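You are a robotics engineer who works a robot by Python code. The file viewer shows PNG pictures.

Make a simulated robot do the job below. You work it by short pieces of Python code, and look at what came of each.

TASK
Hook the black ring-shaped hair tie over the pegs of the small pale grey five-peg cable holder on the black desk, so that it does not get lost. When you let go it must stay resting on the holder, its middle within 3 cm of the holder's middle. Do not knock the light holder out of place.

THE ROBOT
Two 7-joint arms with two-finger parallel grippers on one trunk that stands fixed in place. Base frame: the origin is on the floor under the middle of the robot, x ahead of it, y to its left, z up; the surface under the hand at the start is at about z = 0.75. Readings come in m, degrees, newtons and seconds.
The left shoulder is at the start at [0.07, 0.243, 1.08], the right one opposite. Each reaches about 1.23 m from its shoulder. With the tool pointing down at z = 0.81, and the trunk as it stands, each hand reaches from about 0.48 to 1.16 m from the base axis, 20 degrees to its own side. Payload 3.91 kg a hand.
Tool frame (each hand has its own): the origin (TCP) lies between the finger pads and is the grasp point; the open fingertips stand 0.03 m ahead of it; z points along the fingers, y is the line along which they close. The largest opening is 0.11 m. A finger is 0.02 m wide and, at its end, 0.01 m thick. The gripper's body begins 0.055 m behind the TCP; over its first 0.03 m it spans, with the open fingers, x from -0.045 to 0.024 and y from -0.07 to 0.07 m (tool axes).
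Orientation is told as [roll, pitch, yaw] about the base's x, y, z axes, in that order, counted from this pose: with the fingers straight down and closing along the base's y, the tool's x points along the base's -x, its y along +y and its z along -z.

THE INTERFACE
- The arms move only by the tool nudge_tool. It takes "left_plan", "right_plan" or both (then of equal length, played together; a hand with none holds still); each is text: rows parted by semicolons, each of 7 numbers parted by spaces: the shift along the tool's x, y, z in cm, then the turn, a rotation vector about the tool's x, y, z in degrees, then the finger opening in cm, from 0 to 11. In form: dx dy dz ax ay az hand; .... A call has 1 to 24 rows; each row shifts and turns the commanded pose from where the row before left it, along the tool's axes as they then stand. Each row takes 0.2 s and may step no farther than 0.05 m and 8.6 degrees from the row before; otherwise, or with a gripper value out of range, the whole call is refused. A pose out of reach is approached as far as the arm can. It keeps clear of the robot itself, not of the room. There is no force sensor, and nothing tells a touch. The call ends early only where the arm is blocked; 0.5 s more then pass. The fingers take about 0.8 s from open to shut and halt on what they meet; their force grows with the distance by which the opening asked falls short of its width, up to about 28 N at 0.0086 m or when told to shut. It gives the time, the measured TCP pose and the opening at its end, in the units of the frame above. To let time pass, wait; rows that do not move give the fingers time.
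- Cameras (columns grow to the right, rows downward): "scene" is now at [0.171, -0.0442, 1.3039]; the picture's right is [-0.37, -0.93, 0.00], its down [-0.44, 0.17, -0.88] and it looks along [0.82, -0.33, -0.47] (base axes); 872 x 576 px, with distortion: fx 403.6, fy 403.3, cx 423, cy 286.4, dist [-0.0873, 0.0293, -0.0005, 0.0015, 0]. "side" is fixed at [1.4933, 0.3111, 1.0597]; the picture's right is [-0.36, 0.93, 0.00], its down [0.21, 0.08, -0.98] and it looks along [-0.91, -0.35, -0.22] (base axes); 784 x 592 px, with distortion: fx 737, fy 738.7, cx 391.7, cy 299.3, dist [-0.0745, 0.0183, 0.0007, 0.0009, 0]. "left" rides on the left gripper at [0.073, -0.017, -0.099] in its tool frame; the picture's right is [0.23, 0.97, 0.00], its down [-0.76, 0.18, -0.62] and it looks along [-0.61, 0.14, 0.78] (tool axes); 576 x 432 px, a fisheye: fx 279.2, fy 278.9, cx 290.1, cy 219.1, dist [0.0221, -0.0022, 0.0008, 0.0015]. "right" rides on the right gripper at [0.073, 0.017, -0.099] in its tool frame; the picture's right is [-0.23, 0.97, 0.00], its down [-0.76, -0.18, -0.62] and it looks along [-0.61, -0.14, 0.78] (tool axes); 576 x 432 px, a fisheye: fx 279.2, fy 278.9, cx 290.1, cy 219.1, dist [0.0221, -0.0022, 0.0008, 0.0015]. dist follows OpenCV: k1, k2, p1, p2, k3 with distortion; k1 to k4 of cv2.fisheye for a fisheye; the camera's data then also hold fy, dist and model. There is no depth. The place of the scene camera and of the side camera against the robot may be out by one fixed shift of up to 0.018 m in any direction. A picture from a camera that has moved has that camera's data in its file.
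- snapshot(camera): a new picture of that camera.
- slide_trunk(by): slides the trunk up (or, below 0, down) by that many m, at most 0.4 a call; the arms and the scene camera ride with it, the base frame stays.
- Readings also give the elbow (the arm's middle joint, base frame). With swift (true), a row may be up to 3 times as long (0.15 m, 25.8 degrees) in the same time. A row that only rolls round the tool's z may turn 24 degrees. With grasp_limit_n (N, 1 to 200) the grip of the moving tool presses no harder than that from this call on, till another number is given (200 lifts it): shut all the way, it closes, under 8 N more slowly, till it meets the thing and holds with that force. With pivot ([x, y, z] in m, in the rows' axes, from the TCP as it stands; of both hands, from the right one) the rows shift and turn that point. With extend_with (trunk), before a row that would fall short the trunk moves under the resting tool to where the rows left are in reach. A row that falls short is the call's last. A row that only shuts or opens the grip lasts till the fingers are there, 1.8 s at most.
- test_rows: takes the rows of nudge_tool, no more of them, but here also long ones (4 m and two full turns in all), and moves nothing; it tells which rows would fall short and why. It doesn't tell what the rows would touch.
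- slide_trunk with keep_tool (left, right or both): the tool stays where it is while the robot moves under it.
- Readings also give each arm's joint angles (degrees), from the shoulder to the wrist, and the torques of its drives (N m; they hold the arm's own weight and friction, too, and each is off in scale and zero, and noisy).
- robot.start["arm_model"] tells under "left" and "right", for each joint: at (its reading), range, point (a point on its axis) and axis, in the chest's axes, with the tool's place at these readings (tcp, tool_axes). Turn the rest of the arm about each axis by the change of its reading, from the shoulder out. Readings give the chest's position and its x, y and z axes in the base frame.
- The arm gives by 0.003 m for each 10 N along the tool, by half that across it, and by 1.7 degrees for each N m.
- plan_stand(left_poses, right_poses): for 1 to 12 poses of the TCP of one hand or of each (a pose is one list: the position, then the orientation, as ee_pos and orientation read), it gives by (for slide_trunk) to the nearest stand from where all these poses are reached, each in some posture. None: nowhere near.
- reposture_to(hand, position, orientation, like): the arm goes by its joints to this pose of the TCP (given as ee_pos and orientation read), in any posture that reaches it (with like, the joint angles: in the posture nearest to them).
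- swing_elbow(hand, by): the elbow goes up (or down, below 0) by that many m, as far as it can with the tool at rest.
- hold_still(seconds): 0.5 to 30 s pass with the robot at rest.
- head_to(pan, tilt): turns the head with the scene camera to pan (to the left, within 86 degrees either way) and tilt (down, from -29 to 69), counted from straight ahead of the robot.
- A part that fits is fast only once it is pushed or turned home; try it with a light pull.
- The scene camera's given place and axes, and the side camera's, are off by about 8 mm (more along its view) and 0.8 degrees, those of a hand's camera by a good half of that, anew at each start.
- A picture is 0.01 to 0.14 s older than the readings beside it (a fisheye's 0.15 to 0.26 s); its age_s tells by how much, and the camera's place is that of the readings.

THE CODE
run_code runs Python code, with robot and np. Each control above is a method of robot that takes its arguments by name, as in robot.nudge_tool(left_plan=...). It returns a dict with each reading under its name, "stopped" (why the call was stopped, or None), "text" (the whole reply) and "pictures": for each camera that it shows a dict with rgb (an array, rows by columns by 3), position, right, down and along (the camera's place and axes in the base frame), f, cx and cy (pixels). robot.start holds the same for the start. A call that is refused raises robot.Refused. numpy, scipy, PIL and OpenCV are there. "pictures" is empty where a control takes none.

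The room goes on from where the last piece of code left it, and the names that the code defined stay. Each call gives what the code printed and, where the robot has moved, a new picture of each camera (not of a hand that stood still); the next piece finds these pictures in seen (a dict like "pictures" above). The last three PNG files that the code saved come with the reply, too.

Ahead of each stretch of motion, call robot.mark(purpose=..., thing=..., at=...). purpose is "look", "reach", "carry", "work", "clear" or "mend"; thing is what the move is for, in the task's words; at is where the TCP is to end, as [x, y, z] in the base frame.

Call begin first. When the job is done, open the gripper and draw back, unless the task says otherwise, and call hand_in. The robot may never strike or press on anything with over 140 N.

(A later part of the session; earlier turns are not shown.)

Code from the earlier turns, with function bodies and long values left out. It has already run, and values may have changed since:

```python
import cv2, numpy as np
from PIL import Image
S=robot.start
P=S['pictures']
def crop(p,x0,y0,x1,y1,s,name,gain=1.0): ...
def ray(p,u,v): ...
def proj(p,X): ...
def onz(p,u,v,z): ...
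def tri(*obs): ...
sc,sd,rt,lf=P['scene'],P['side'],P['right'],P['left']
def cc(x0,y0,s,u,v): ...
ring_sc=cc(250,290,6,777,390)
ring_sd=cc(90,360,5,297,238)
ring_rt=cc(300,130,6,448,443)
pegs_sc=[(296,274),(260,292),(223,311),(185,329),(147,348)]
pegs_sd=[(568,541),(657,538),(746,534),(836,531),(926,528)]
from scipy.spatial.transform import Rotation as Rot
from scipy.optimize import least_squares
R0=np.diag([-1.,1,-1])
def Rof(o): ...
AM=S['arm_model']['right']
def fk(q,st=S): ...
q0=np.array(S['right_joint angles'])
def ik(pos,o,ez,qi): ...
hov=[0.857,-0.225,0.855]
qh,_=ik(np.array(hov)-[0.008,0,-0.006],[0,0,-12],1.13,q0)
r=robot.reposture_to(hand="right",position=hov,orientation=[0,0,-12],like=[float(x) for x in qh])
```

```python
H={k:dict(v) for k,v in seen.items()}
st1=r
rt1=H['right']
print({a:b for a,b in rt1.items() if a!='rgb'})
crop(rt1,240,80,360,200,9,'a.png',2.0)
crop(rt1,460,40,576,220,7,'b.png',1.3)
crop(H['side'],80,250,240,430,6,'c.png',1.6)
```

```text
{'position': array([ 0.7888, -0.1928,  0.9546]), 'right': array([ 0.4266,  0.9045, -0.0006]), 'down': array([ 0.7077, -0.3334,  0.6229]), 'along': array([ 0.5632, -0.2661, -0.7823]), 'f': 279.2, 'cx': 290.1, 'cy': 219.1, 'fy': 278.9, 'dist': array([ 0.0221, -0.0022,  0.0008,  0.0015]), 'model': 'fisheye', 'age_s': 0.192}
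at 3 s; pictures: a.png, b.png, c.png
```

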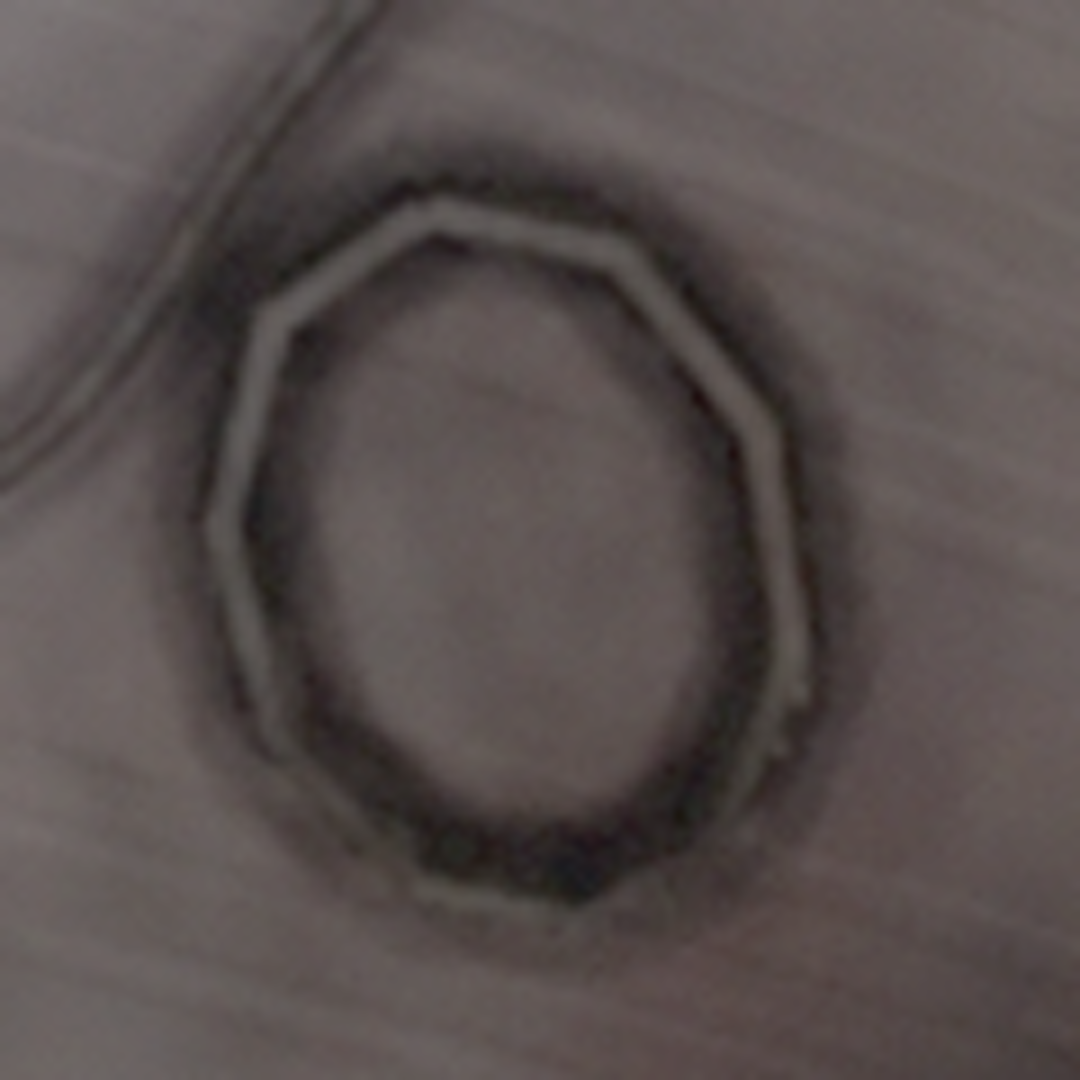

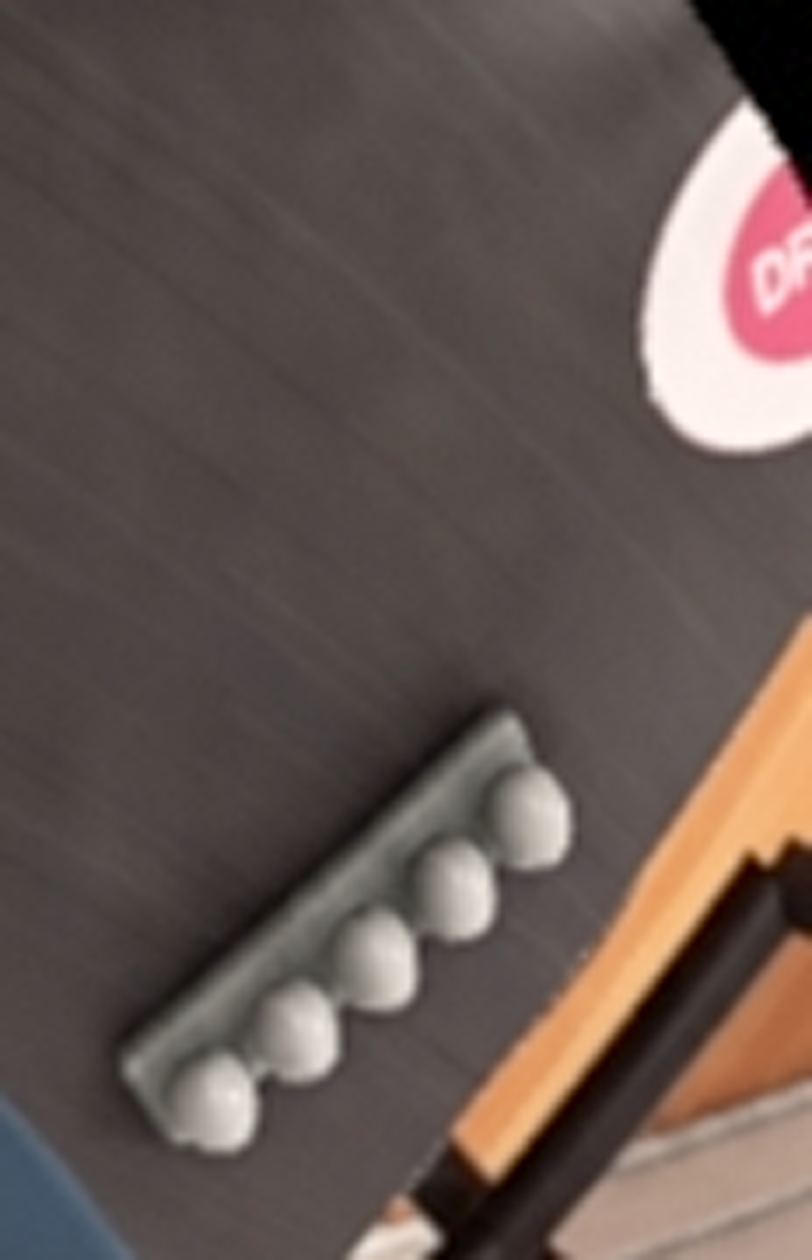

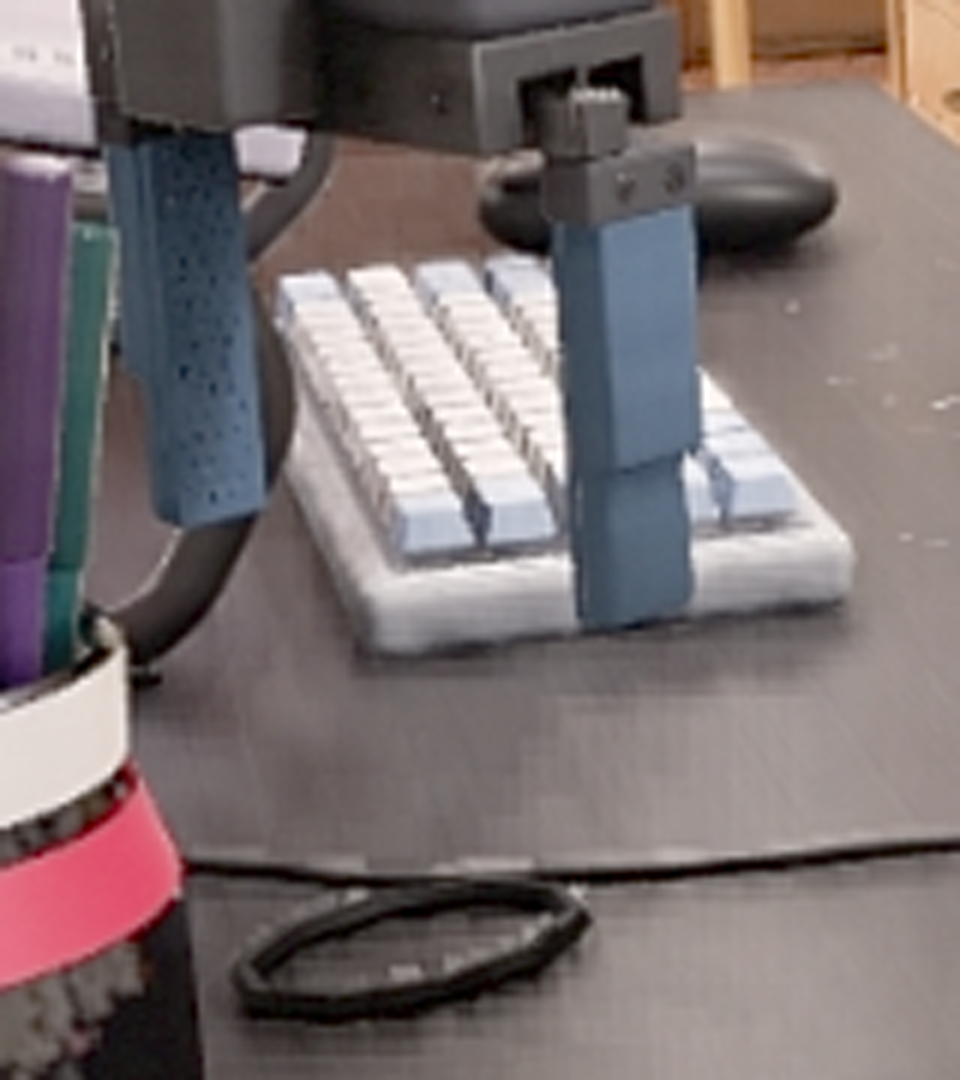

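```python
def cr(p,x0,y0,x1,y1,s,gain=1.0):
    im=p['rgb'][y0:y1,x0:x1].astype(np.float32)/255
    im=np.clip(im,0,1)**(1/gain)
    return cv2.resize((im*255).astype(np.uint8),None,fx=s,fy=s,interpolation=cv2.INTER_CUBIC)
Image.fromarray(np.vstack([cr(sd,110,385,190,425,14,1.8),cr(H['side'],110,385,190,425,14,1.8)])).save('a.png')
V=[(437,215),(620,250),(765,435),(795,680),(735,815),(580,900),(420,875),(280,745),(222,528),(272,325)]
for z in (0.757,):
    W=np.array([onz(rt1,*cc(240,80,9,u,v),z) for u,v in V]);print(W,W.mean(0),np.linalg.norm(W-np.roll(W,1,0),axis=1))
pegs_r1=[(213,1101),(297,1031),(378,959),(455,889),(530,817)]
for a,b,c in zip(pegs_sc,pegs_sd,pegs_r1):
    print(tri((sd,*cc(90,360,5,*b)),(rt1,*cc(460,40,7,*c))),tri((sc,*cc(250,290,6,*a)),(sd,*cc(90,360,5,*b)),(rt1,*cc(460,40,7,*c))))
print('ring',tri((rt,*ring_rt),(rt1,*cc(240,80,9,512,565))))
def fingerpts(st,side='right'):
    R=Rof(st[side+'_orientation']);p=np.array(st[side+'_ee_pos']);g=st[side+'_finger_gap']/2
    return np.array([p+R@np.array([x,s*(g+y),0.03]) for s in(-1,1) for x in(-.01,.01) for y in (0,0.01)])
def overlay(p,X,x0,y0,x1,y1,s,gain=1.5):
    im=cr(p,x0,y0,x1,y1,s,gain).copy()
    for u,v in proj(p,X):
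        cv2.circle(im,(int((u-x0+.5)*s),int((v-y0+.5)*s)),3,(255,0,0),-1)
    return im
F=fingerpts(st1)
Image.fromarray(overlay(H['side'],F,90,310,210,370,9)).save('b.png')
Image.fromarray(overlay(rt1,F,150,125,450,245,4)).save('c.png')
```

```text
[[ 0.8356 -0.2165  0.757 ]
 [ 0.8443 -0.2046  0.757 ]
 [ 0.8638 -0.2001  0.757 ]
 [ 0.8859 -0.2061  0.757 ]
 [ 0.8962 -0.2159  0.757 ]
 [ 0.8985 -0.2321  0.757 ]
 [ 0.8899 -0.2441  0.757 ]
 [ 0.8727 -0.2494  0.757 ]
 [ 0.8523 -0.2444  0.757 ]
 [ 0.8382 -0.2325  0.757 ]] [ 0.8677 -0.2246  0.757 ] [0.0161 0.0148 0.02   0.0229 0.0142 0.0163 0.0148 0.018  0.0211 0.0185]
(array([ 0.9823, -0.0696,  0.7647]), [0.0011, 0.0011]) (array([ 0.9861, -0.0655,  0.7656]), [0.0044, 0.0014, 0.0048])
(array([ 0.9757, -0.055 ,  0.7649]), [0.0012, 0.0012]) (array([ 0.9792, -0.051 ,  0.7656]), [0.0043, 0.0015, 0.0046])
(array([ 0.9686, -0.0406,  0.765 ]), [0.0013, 0.0013]) (array([ 0.972 , -0.0365,  0.7656]), [0.0043, 0.0018, 0.0045])
(array([ 0.9619, -0.0261,  0.765 ]), [0.0017, 0.0017]) (array([ 0.9653, -0.0219,  0.7656]), [0.0043, 0.0019, 0.0047])
(array([ 0.9549, -0.0116,  0.7649]), [0.0019, 0.0019]) (array([ 0.9582, -0.0075,  0.7655]), [0.0043, 0.002, 0.0048])
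ring (array([ 0.8697, -0.2244,  0.7418]), [0.0027, 0.0027])
at 3 s; pictures: a.png, b.png, c.png
```

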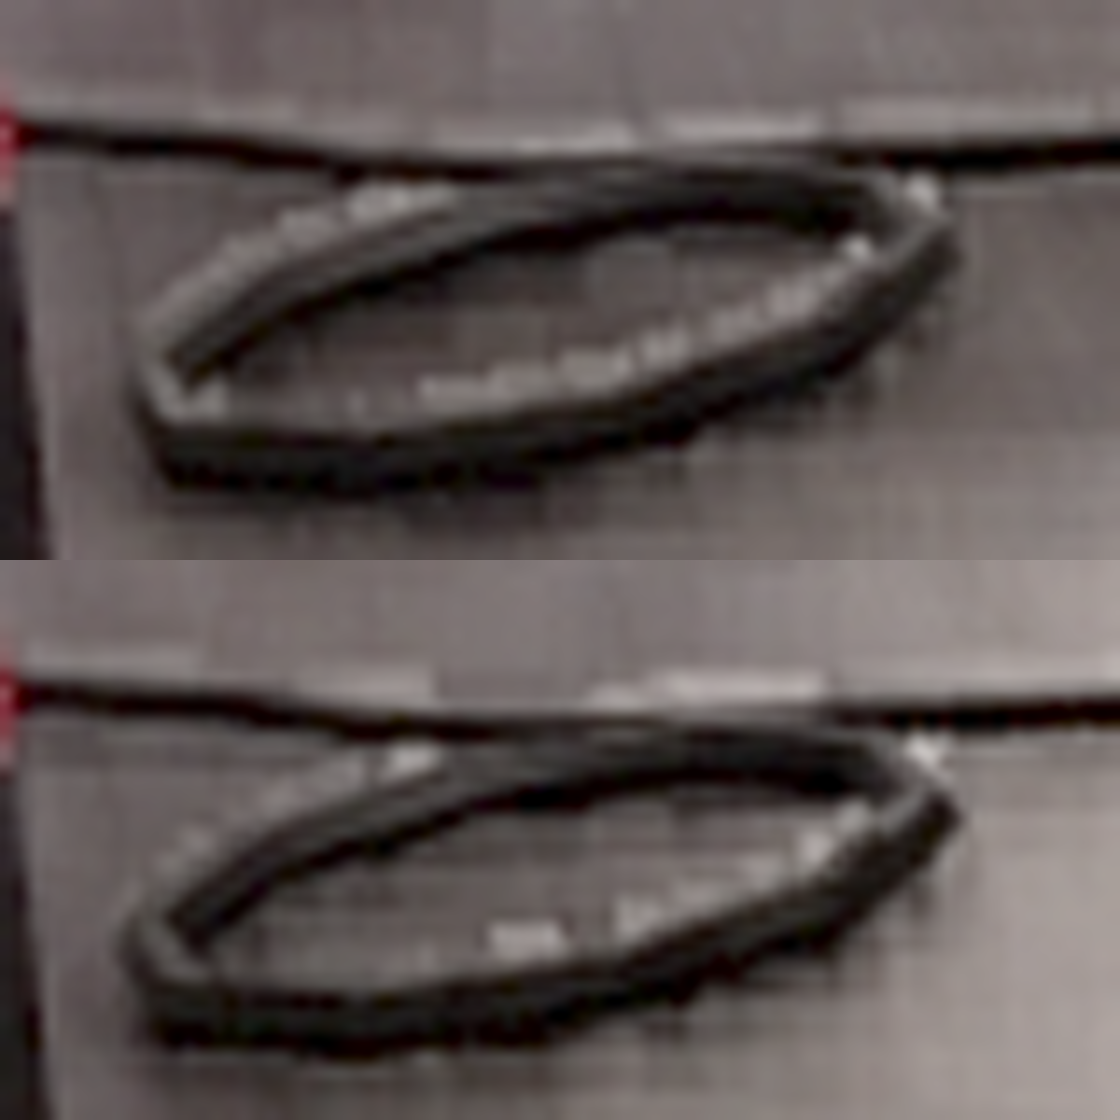

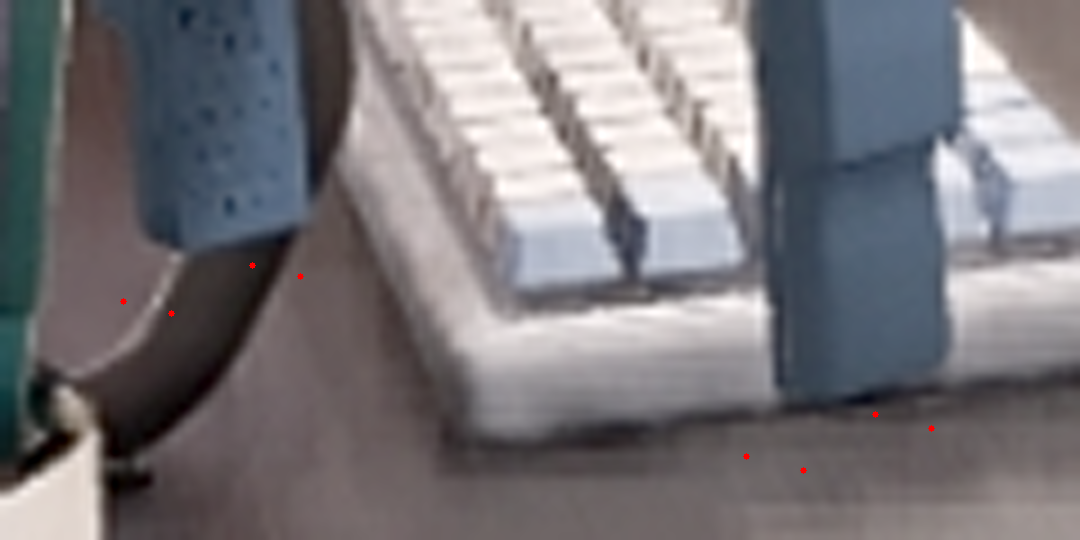

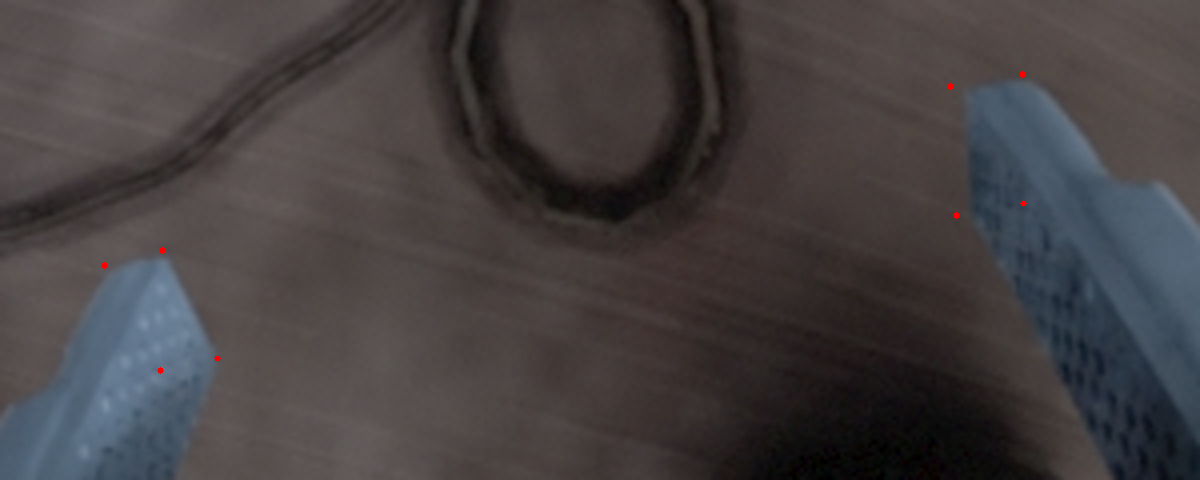

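```python
Image.fromarray(cr(H['scene'],330,290,430,375,11,1.8)).save('a.png')
Image.fromarray(np.vstack([cr(sd,125,130,245,190,9,1.5),cr(sd,565,215,775,275,9,1.5)[:,:1080],cr(sd,655,215,775,275,9,1.5)])).save('b.png')
Image.fromarray(np.vstack([cr(sc,420,260,540,315,9,1.5),cr(sc,0,285,120,340,9,1.5)])).save('c.png')
for nm,p,st,sdn in [('sd0 r',sd,S,'right'),('sd0 l',sd,S,'left'),('sc0 r',sc,S,'right'),('sc0 l',sc,S,'left'),('sc1',H['scene'],st1,'right')]:
    print(nm,proj(p,fingerpts(st,sdn)).round(1).tolist())
```

```text
sd0 r [[147.7, 180.4], [142.0, 180.3], [156.9, 179.5], [151.2, 179.4], [213.9, 181.6], [220.3, 181.7], [222.4, 180.6], [228.6, 180.7]]
sd0 l [[585.9, 258.3], [573.6, 257.6], [588.5, 254.6], [576.6, 254.0], [728.8, 266.7], [742.5, 267.5], [727.2, 262.5], [740.4, 263.3]]
sc0 r [[502.1, 287.8], [507.4, 286.8], [508.9, 293.4], [514.3, 292.3], [439.8, 300.3], [433.8, 301.5], [445.3, 306.6], [439.1, 307.8]]
sc0 l [[106.2, 313.3], [112.8, 312.3], [102.8, 319.3], [109.6, 318.2], [29.2, 326.0], [21.7, 327.2], [23.5, 332.6], [15.7, 333.9]]
sc1 [[407.7, 324.9], [412.3, 324.5], [409.0, 330.1], [413.7, 329.7], [356.1, 329.5], [351.3, 329.9], [356.3, 334.9], [351.5, 335.3]]
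at 3 s; pictures: a.png, b.png, c.png
```

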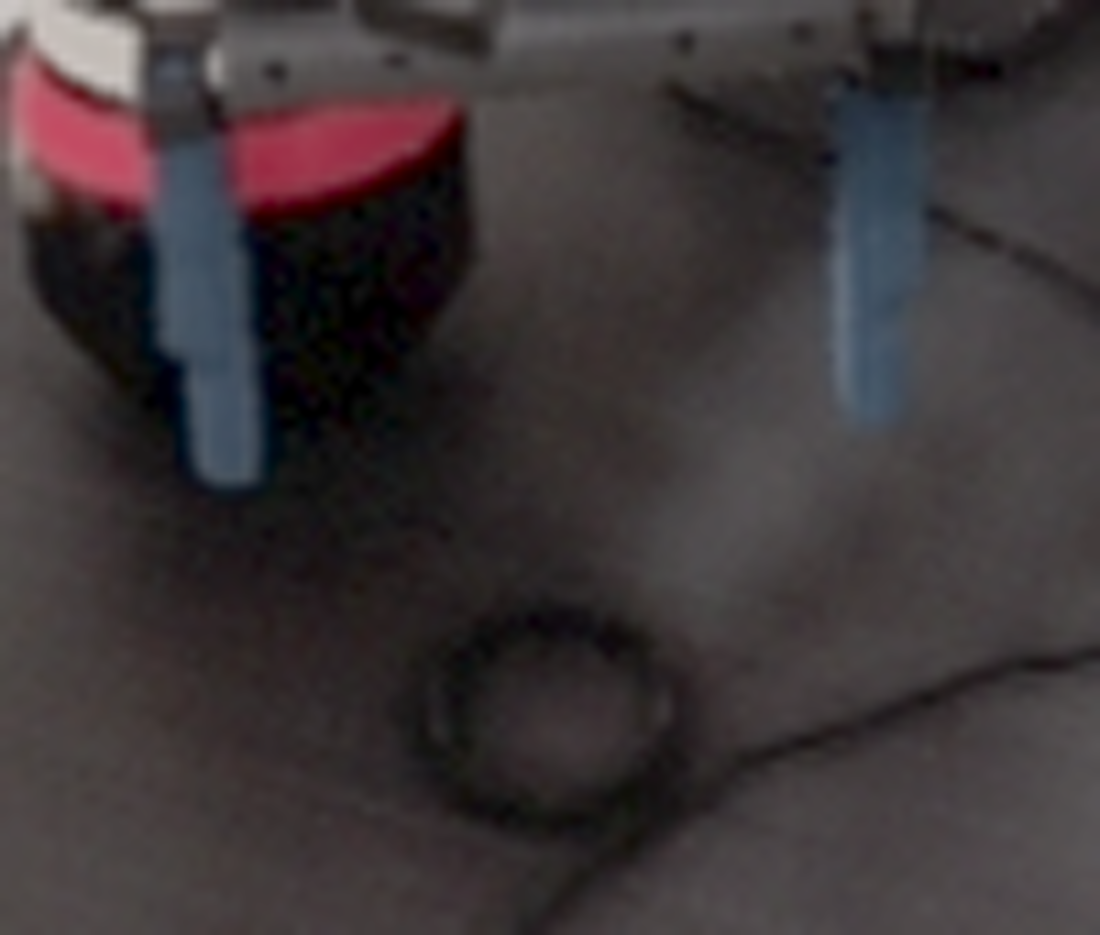

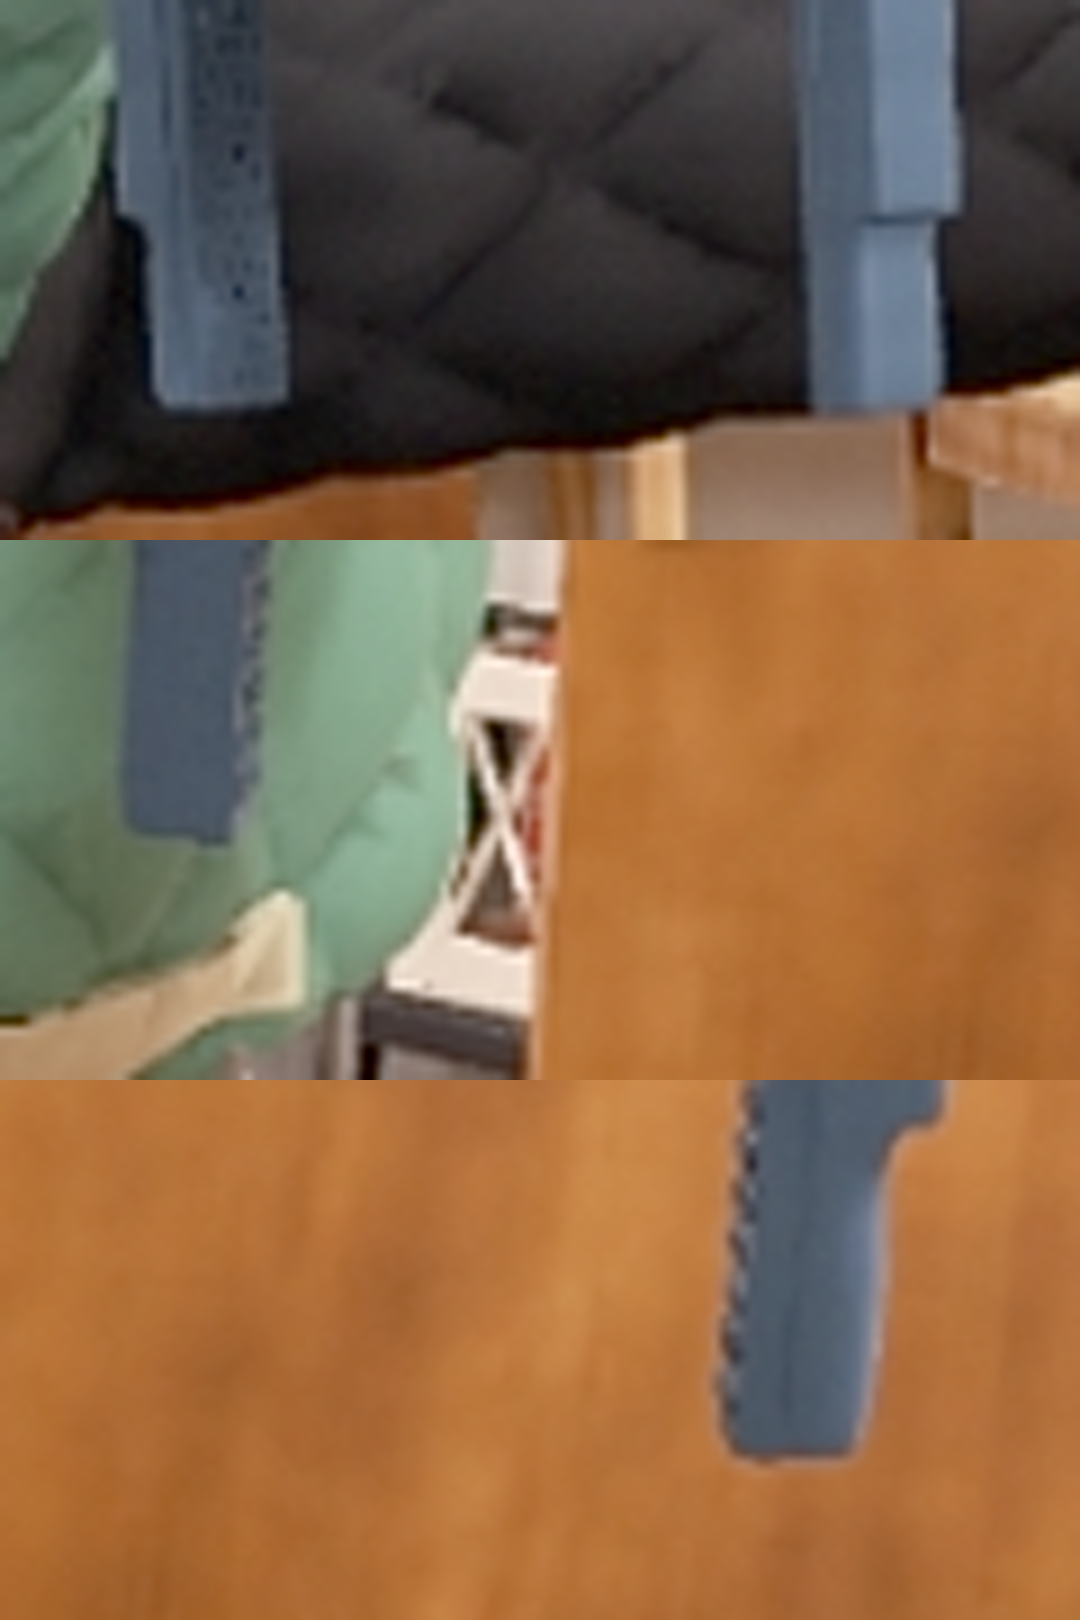

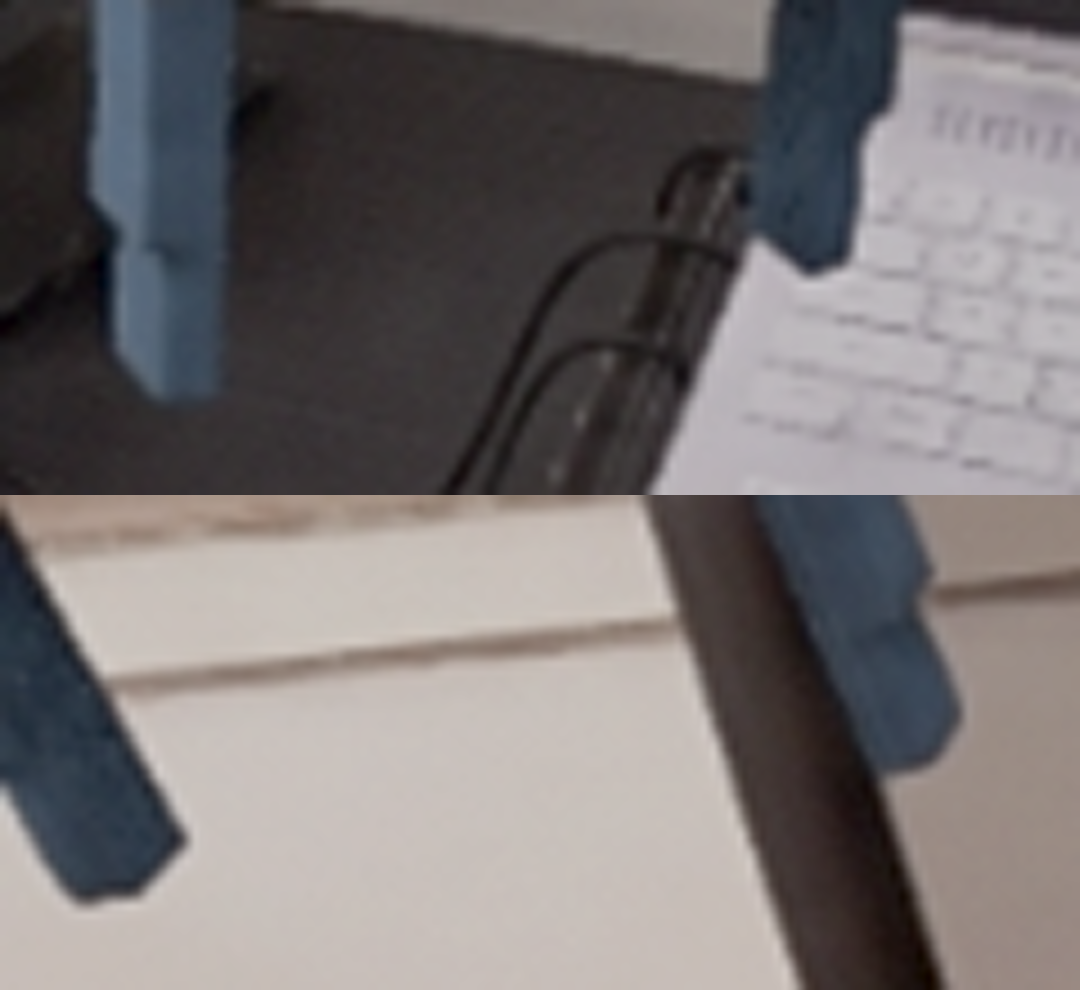

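```python
def adj(p,x):
    B=np.stack([p['right'],p['down'],p['along']],1)
    B2=B@Rot.from_rotvec(x[3:6]).as_matrix()
    q=dict(p);q['position']=p['position']+B@x[:3];q['right'],q['down'],q['along']=B2.T
    return q
def tp(st,side,x,s,y,z=0.03):
    R=Rof(st[side+'_orientation']);p=np.array(st[side+'_ee_pos']);g=st[side+'_finger_gap']/2
    return p+R@np.array([x,s*(g+y),z])
sd1,sc1=H['side'],H['scene']
known=[ # cam id, pic, X, uv
 (0,sd,tp(S,'right',0,-1,.005),cc(125,130,9,224,405)),
 (0,sd,tp(S,'right',0,1,.005),cc(125,130,9,876,412)),
 (0,sd,tp(S,'left',-.01,-1,.005),cc(565,215,9,178,840-540)),
 (0,sd,tp(S,'left',-.01,1,.005),cc(655,215,9,792,1458-1080)),
 (0,sd1,tp(st1,'right',-.01,-1,0),cc(90,310,9,180,252)),
 (0,sd1,tp(st1,'right',.01,-1,0),cc(90,310,9,308,220)),
 (0,sd1,tp(st1,'right',-.01,1,0),cc(90,310,9,778,396)),
 (0,sd1,tp(st1,'right',.01,1,0.01),cc(90,310,9,950,370)),
 (1,sc,tp(S,'right',.01,1,.005),cc(420,260,9,190,400)),
 (1,sc,tp(S,'right',.01,-1,.005),cc(420,260,9,830,270)),
 (1,sc,tp(S,'left',.01,1,.005),cc(0,285,9,108,902-495)),
 (1,sc,tp(S,'left',.01,-1,.005),cc(0,285,9,905,770-495)),
 (1,sc1,tp(st1,'right',.01,1,.005),cc(330,290,11,232,490)),
 (1,sc1,tp(st1,'right',.01,-1,.005),cc(330,290,11,876,425)),
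 (2,rt1,tp(st1,'right',.01,-1,0),cc(150,125,4,166,256)),
 (2,rt1,tp(st1,'right',-.01,-1,0),cc(150,125,4,216,360)),
 (2,rt1,tp(st1,'right',.01,1,0),cc(150,125,4,964,90)),
 (2,rt1,tp(st1,'right',-.01,1,0),cc(150,125,4,971,215)),
 (2,rt1,tp(st1,'right',.01,1,0.01),cc(150,125,4,1033,76)),
 (2,rt1,tp(st1,'right',.01,-1,0.01),cc(150,125,4,108,270)),
]
free={}
for i,(a,b,c) in enumerate(zip(pegs_sc,pegs_sd,pegs_r1)):
    free['peg%d'%i]=[(1,sc,cc(250,290,6,*a)),(0,sd,cc(90,360,5,*b)),(2,rt1,cc(460,40,7,*c))]
free['ring']=[(1,sc,ring_sc),(0,sd,ring_sd),(2,rt,ring_rt),(2,rt1,cc(240,80,9,510,560))]
free['sticker']=[(0,sd,(378,459)),(2,rt,(509.5,189.5)),(3,lf,(109,83))]
free['lap']=[(1,sc,(484,338)),(2,rt,(248,171)),(0,sd,(131,274))]
free['boom']=[(1,sc,(87,197)),(0,sd,(555,14))]
def solve(known,free):
    names=list(free)
    X0=np.concatenate([tri(*[(p,*uv) for _,p,uv in free[n]])[0] for n in names])
    sig=np.array([[.01]*3+[.01]*3,[.01]*3+[.01]*3,[.003]*3+[.006]*3,[.003]*3+[.006]*3]).ravel()
    def f(x):
        C=x[:24].reshape(4,6);X=x[24:].reshape(-1,3);res=[x[:24]/sig]
        for c,p,Xk,uv in known: res.append((proj(adj(p,C[c]),Xk)[0]-uv)/1.0)
        for n,Xi in zip(names,X):
            for c,p,uv in free[n]: res.append((proj(adj(p,C[c]),Xi)[0]-uv)/(2 if n in('lap','boom') else 0.7))
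        return np.concatenate(res)
    r=least_squares(f,np.r_[np.zeros(24),X0],x_scale=0.01)
    cov=np.linalg.inv(r.jac.T@r.jac);sdv=np.sqrt(np.diag(cov))[24:].reshape(-1,3)
    C=r.x[:24].reshape(4,6);X=dict(zip(names,r.x[24:].reshape(-1,3)))
    print(C);print(r.fun[24:].round(1))
    for n,s in zip(names,sdv):print(n,X[n],s)
    return C,X
C,X=solve(known,free)
rt1c=adj(rt1,C[2])
W=np.array([onz(rt1c,*cc(240,80,9,u,v),X['ring'][2]+0.002) for u,v in V]);print(W,W.mean(0))
u_,s_,vt=np.linalg.svd(W[:,:2]-W[:,:2].mean(0));print(np.degrees(np.arctan(vt[0,1]/vt[0,0])),s_*np.sqrt(2/10))
```

```text
[[-0.0073  0.0073  0.0024 -0.0009  0.005   0.0018]
 [-0.0018  0.0076  0.0059  0.0048  0.0071 -0.0032]
 [-0.0015 -0.0023  0.0011 -0.0114  0.0018  0.0035]
 [-0.0008  0.0025  0.0009 -0.0036 -0.0001 -0.003 ]]
[ 0.4 -0.5  0.3 -0.4  0.8  0.1 -0.9 -0.2  0.3  0.4  0.5  0.  -1.4 -0.2
  0.2 -0.4  0.1  0.2 -1.2  0.7 -0.6 -0.2 -0.1  0.2  0.5 -0.6 -0.   0.3
  0.1 -0.4  1.4  0.6 -0.6 -0.5 -1.   0.6  0.1  0.1 -0.2 -0.1  0.2  0.5
 -0.5 -0.   0.5 -0.2  0.1  0.3 -0.2  0.   0.2 -0.   0.3 -0.   0.2  0.
 -0.   0.1  0.4 -0.   0.   0.1  0.2  0.   0.4 -0.   0.   0.1  0.2  0.
  0.3 -1.   0.1  0.7  0.2  2.1 -0.3 -1.1  0.3 -0.2 -0.8 -0.2 -0.   0.3
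 -0.4 -0.  -0.2 -0.1 -0.1 -0.1 -0.1 -0.4 -0.1  0.2]
peg0 [ 0.9884 -0.0687  0.7602] [0.001  0.0008 0.0008]
peg1 [ 0.9815 -0.0541  0.7603] [0.001  0.0008 0.0007]
peg2 [ 0.9743 -0.0398  0.7604] [0.001  0.0008 0.0007]
peg3 [ 0.9674 -0.0253  0.7604] [0.001  0.0008 0.0007]
peg4 [ 0.9602 -0.0109  0.7603] [0.001  0.0008 0.0007]
ring [ 0.8669 -0.2258  0.7517] [0.0006 0.0005 0.0009]
sticker [0.8925 0.0625 0.7494] [0.0018 0.001  0.0011]
lap [ 0.6991 -0.3805  0.8645] [0.0021 0.0018 0.0024]
boom [0.8931 0.2115 1.1422] [0.0172 0.0038 0.0031]
[[ 0.8366 -0.218   0.7537]
 [ 0.8454 -0.206   0.7537]
 [ 0.8652 -0.2015  0.7537]
 [ 0.8876 -0.2076  0.7537]
 [ 0.8981 -0.2175  0.7537]
 [ 0.9004 -0.2339  0.7537]
 [ 0.8917 -0.246   0.7537]
 [ 0.8742 -0.2514  0.7537]
 [ 0.8535 -0.2462  0.7537]
 [ 0.8392 -0.2341  0.7537]] [ 0.8692 -0.2262  0.7537]
-11.63546386389022 [0.0334 0.0243]
at 3 s; pictures: none, as the robot has not moved
```

```python
print('cable',[onz(rt1c,u,v,0.751) for u,v in [(258,110),(240,129),(222,142),(205,157)]])
def rows_for(p0,o0,path):
    # path: list of (pos, orientation, opening cm)
    p=np.array(p0,float);R=Rof(o0);out=[]
    for q,o,g in path:
        R2=Rof(o);d=R.T@(np.array(q)-p)*100;a=np.degrees(Rot.from_matrix(R.T@R2).as_rotvec())
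        out.append(' '.join('%.3f'%v for v in (*d,*a,g)));p=np.array(q,float);R=R2
    return '; '.join(out)
p0=np.array(st1['right_ee_pos']);o0=st1['right_orientation']
G=np.array([0.868,-0.226,0.7803]);og=[0,0,-12]
path=[]
for sxy,sz,g in [(0.3,0.15,9.5),(0.7,0.42,8),(0.95,0.68,7),(1,0.86,7),(1,0.96,7),(1,1,7)]:
    path.append((np.r_[p0[:2]+(G-p0)[:2]*sxy,p0[2]+(G-p0)[2]*sz],og,g))
plan=rows_for(p0,o0,path);print(plan)
robot.mark(purpose="reach",thing="black hair tie",at=G.tolist())
r=robot.nudge_tool(right_plan=plan);st2=r
print(r['text'])
```

```text
cable [array([ 0.8321, -0.2403,  0.751 ]), array([ 0.8392, -0.2598,  0.751 ]), array([ 0.8419, -0.2782,  0.751 ]), array([ 0.8465, -0.2981,  0.751 ])]
-0.279 0.083 1.114 -0.000 -0.100 -0.000 9.500; -0.369 0.111 2.006 0.000 0.000 0.000 8.000; -0.231 0.069 1.932 0.000 0.000 0.000 7.000; -0.046 0.014 1.337 0.000 0.000 0.000 7.000; 0.000 0.000 0.743 0.000 0.000 0.000 7.000; 0.000 0.000 0.297 0.000 0.000 0.000 7.000
time_s: 4.7
left_ee_pos: [0.867, 0.3029, 0.9879]
left_orientation: [0.2, 0.1, 0.1]
left_finger_gap: 0.1102
left_joint angles: [73.1, 40.7, -52.2, 89.2, 75.0, -115.4, 40.7]
left_joint torques: [54.99, 1.13, 21.42, 5.0, 0.0, 0.46, -1.25]
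left_elbow: [0.4862, 0.5735, 0.9798]
right_ee_pos: [0.8662, -0.2239, 0.7797]
right_orientation: [-0.1, -0.1, -12.0]
right_finger_gap: 0.0698
right_joint angles: [91.6, 40.4, -103.5, 89.4, -89.4, 77.1, -119.2]
right_joint torques: [53.23, -0.79, 17.94, -2.79, 0.22, 0.07, 0.02]
right_elbow: [0.5028, -0.5665, 1.09]
right joints allow a turn about the tool's z of: [290.0, -50.0]
trunk travel left (down, up): [-0.525, 0.415]
chest position: [0.0125, -0.0003, 1.0826]
chest axes: [[0.9999, 0.0, -0.0111], [0.0, 1.0, -0.0002], [0.0111, 0.0002, 0.9999]]
head pan, tilt: [-21.8, 27.5]
at 5 s; pictures: scene, right, side
```

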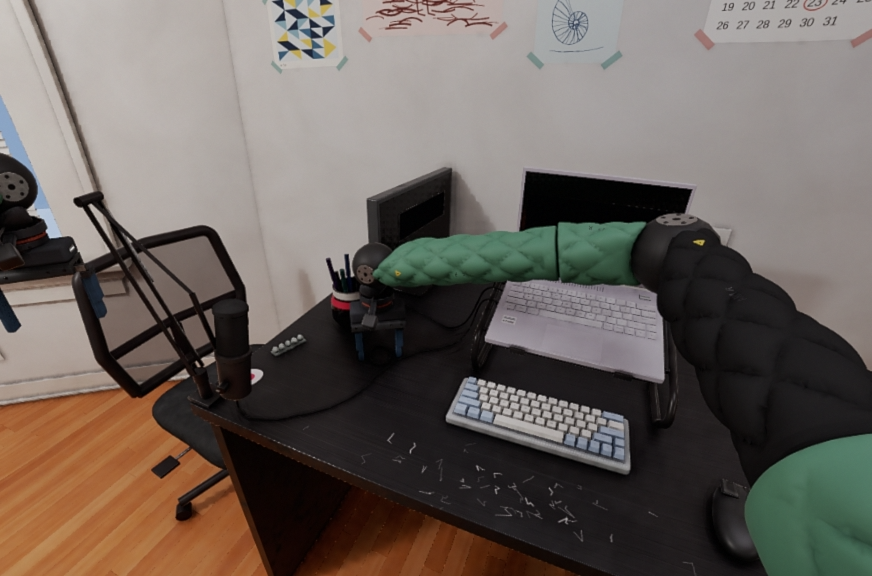

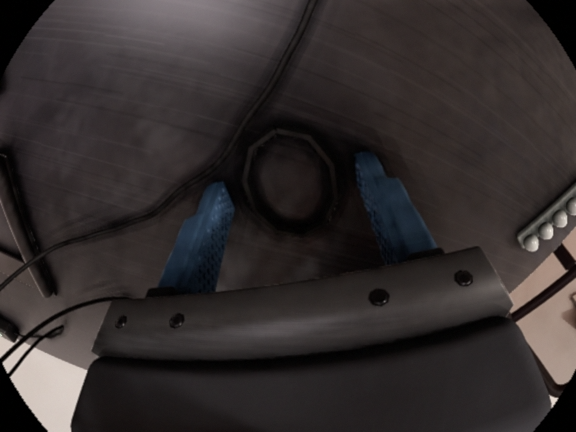

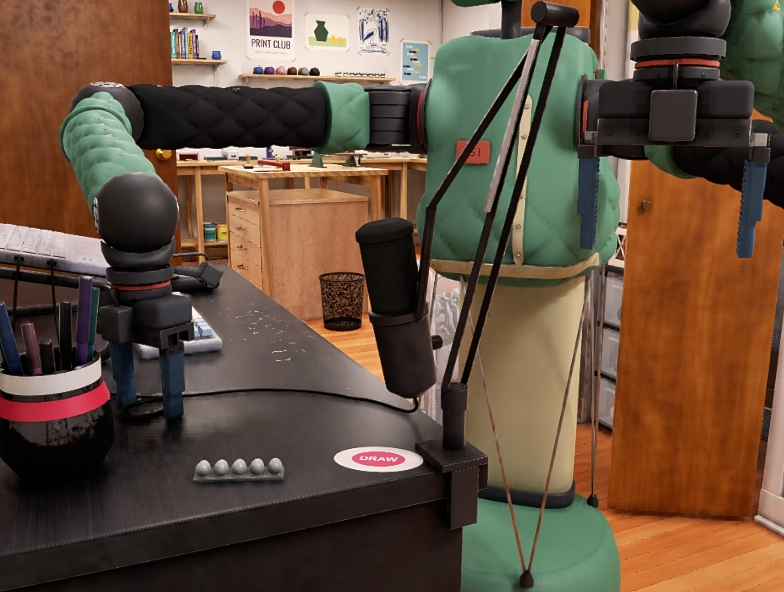

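```python
H2={k:dict(v) for k,v in seen.items()}
rt2=H2['right'];rt2c=adj(rt2,C[2])
Image.fromarray(overlay(rt2c,np.vstack([W,fingerpts(st2)]),190,100,400,260,5,2.0)).save('a.png')
Image.fromarray(cr(H2['side'],105,370,205,435,11,1.8)).save('b.png')
```

```text
at 5 s; pictures: a.png, b.png
```

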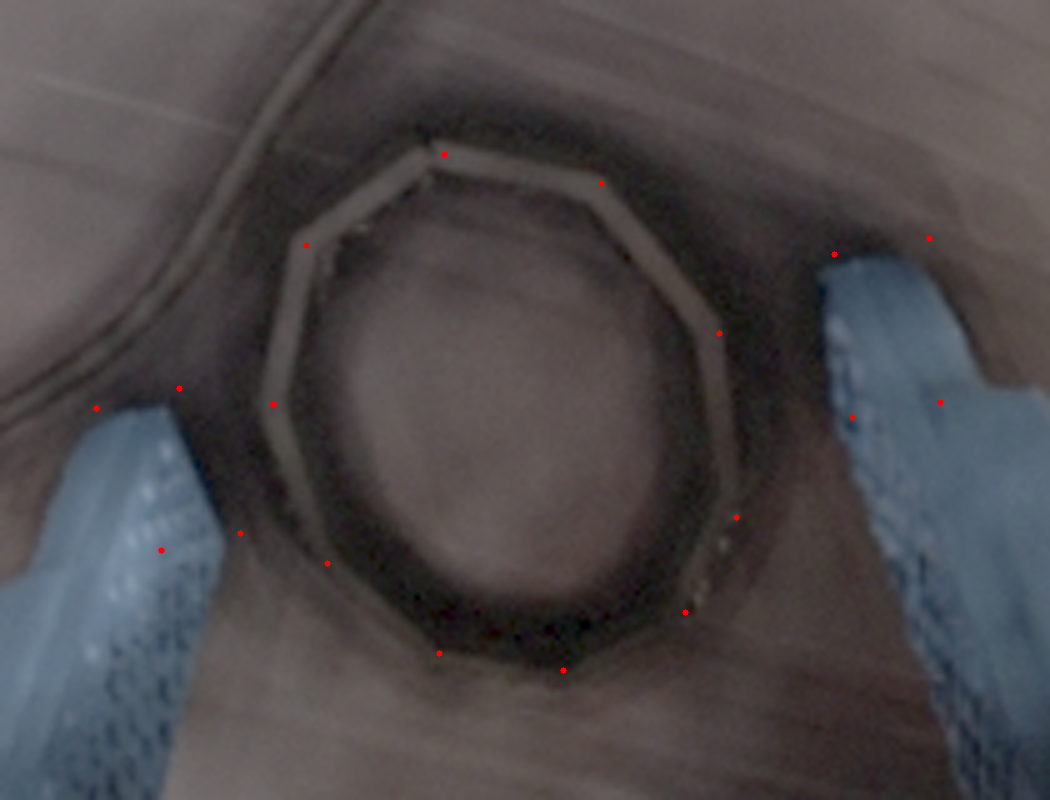

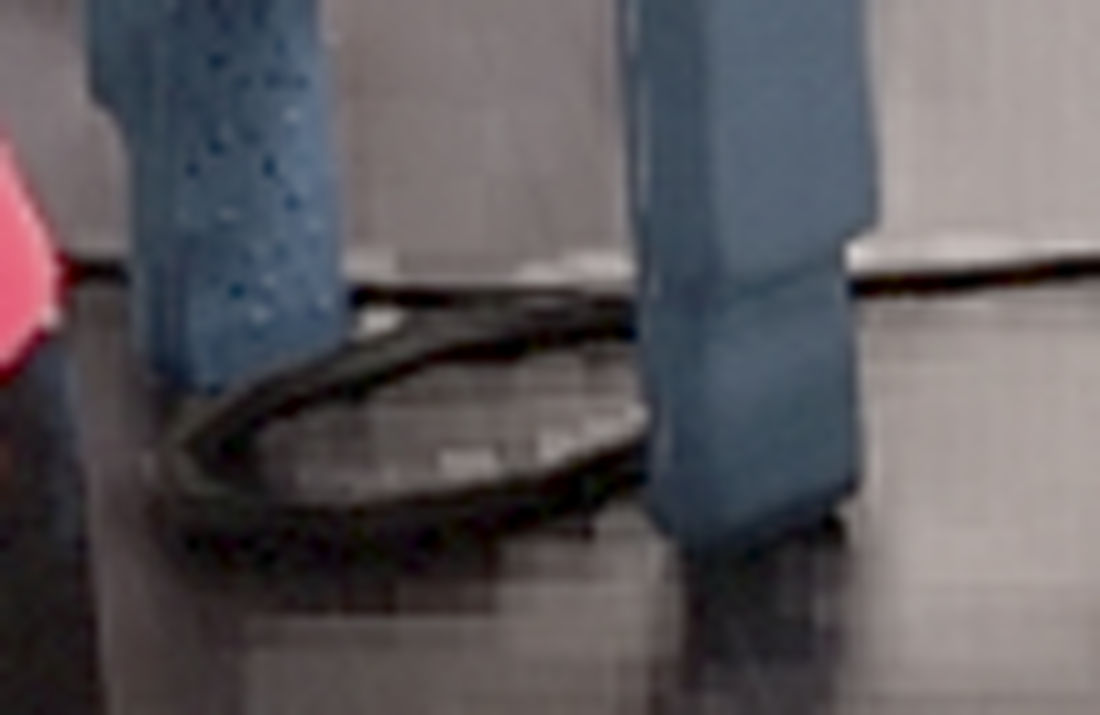

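```python
cmd=np.array(hov)+(G-p0)
robot.mark(purpose="reach",thing="black hair tie",at=cmd.tolist())
r=robot.nudge_tool(right_plan="0 0 0 0 0 0 4.5",grasp_limit_n=6);st3=r
print(r['text'])
p=robot.snapshot(camera='right')['pictures']['right']
Image.fromarray(overlay(adj(p,C[2]),W,190,100,400,260,5,2.0)).save('a.png')
p=robot.snapshot(camera='side')['pictures']['side']
Image.fromarray(cr(p,105,370,205,435,11,1.8)).save('b.png')
```

```text
time_s: 6.5
left_ee_pos: [0.867, 0.3028, 0.9878]
left_orientation: [0.2, 0.1, 0.1]
left_finger_gap: 0.1102
left_joint angles: [73.1, 40.7, -52.2, 89.2, 75.0, -115.4, 40.7]
left_joint torques: [55.02, 2.38, 21.2, 5.39, 0.08, 0.5, -1.25]
left_elbow: [0.4862, 0.5735, 0.9798]
right_ee_pos: [0.866, -0.2237, 0.7797]
right_orientation: [-0.3, 0.1, -11.9]
right_finger_gap: 0.0512
right_joint angles: [91.6, 40.3, -103.5, 89.3, -89.2, 77.3, -119.3]
right_joint torques: [53.49, -1.0, 17.36, -2.4, 0.27, 0.18, 0.08]
right_elbow: [0.5031, -0.5643, 1.0865]
right joints allow a turn about the tool's z of: [290.0, -50.0]
trunk travel left (down, up): [-0.525, 0.415]
chest position: [0.0125, -0.0003, 1.0826]
chest axes: [[0.9999, 0.0, -0.011], [0.0, 1.0, -0.0003], [0.011, 0.0003, 0.9999]]
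head pan, tilt: [-21.8, 27.5]
at 7 s; pictures: scene, right, side, a.png, b.png
```

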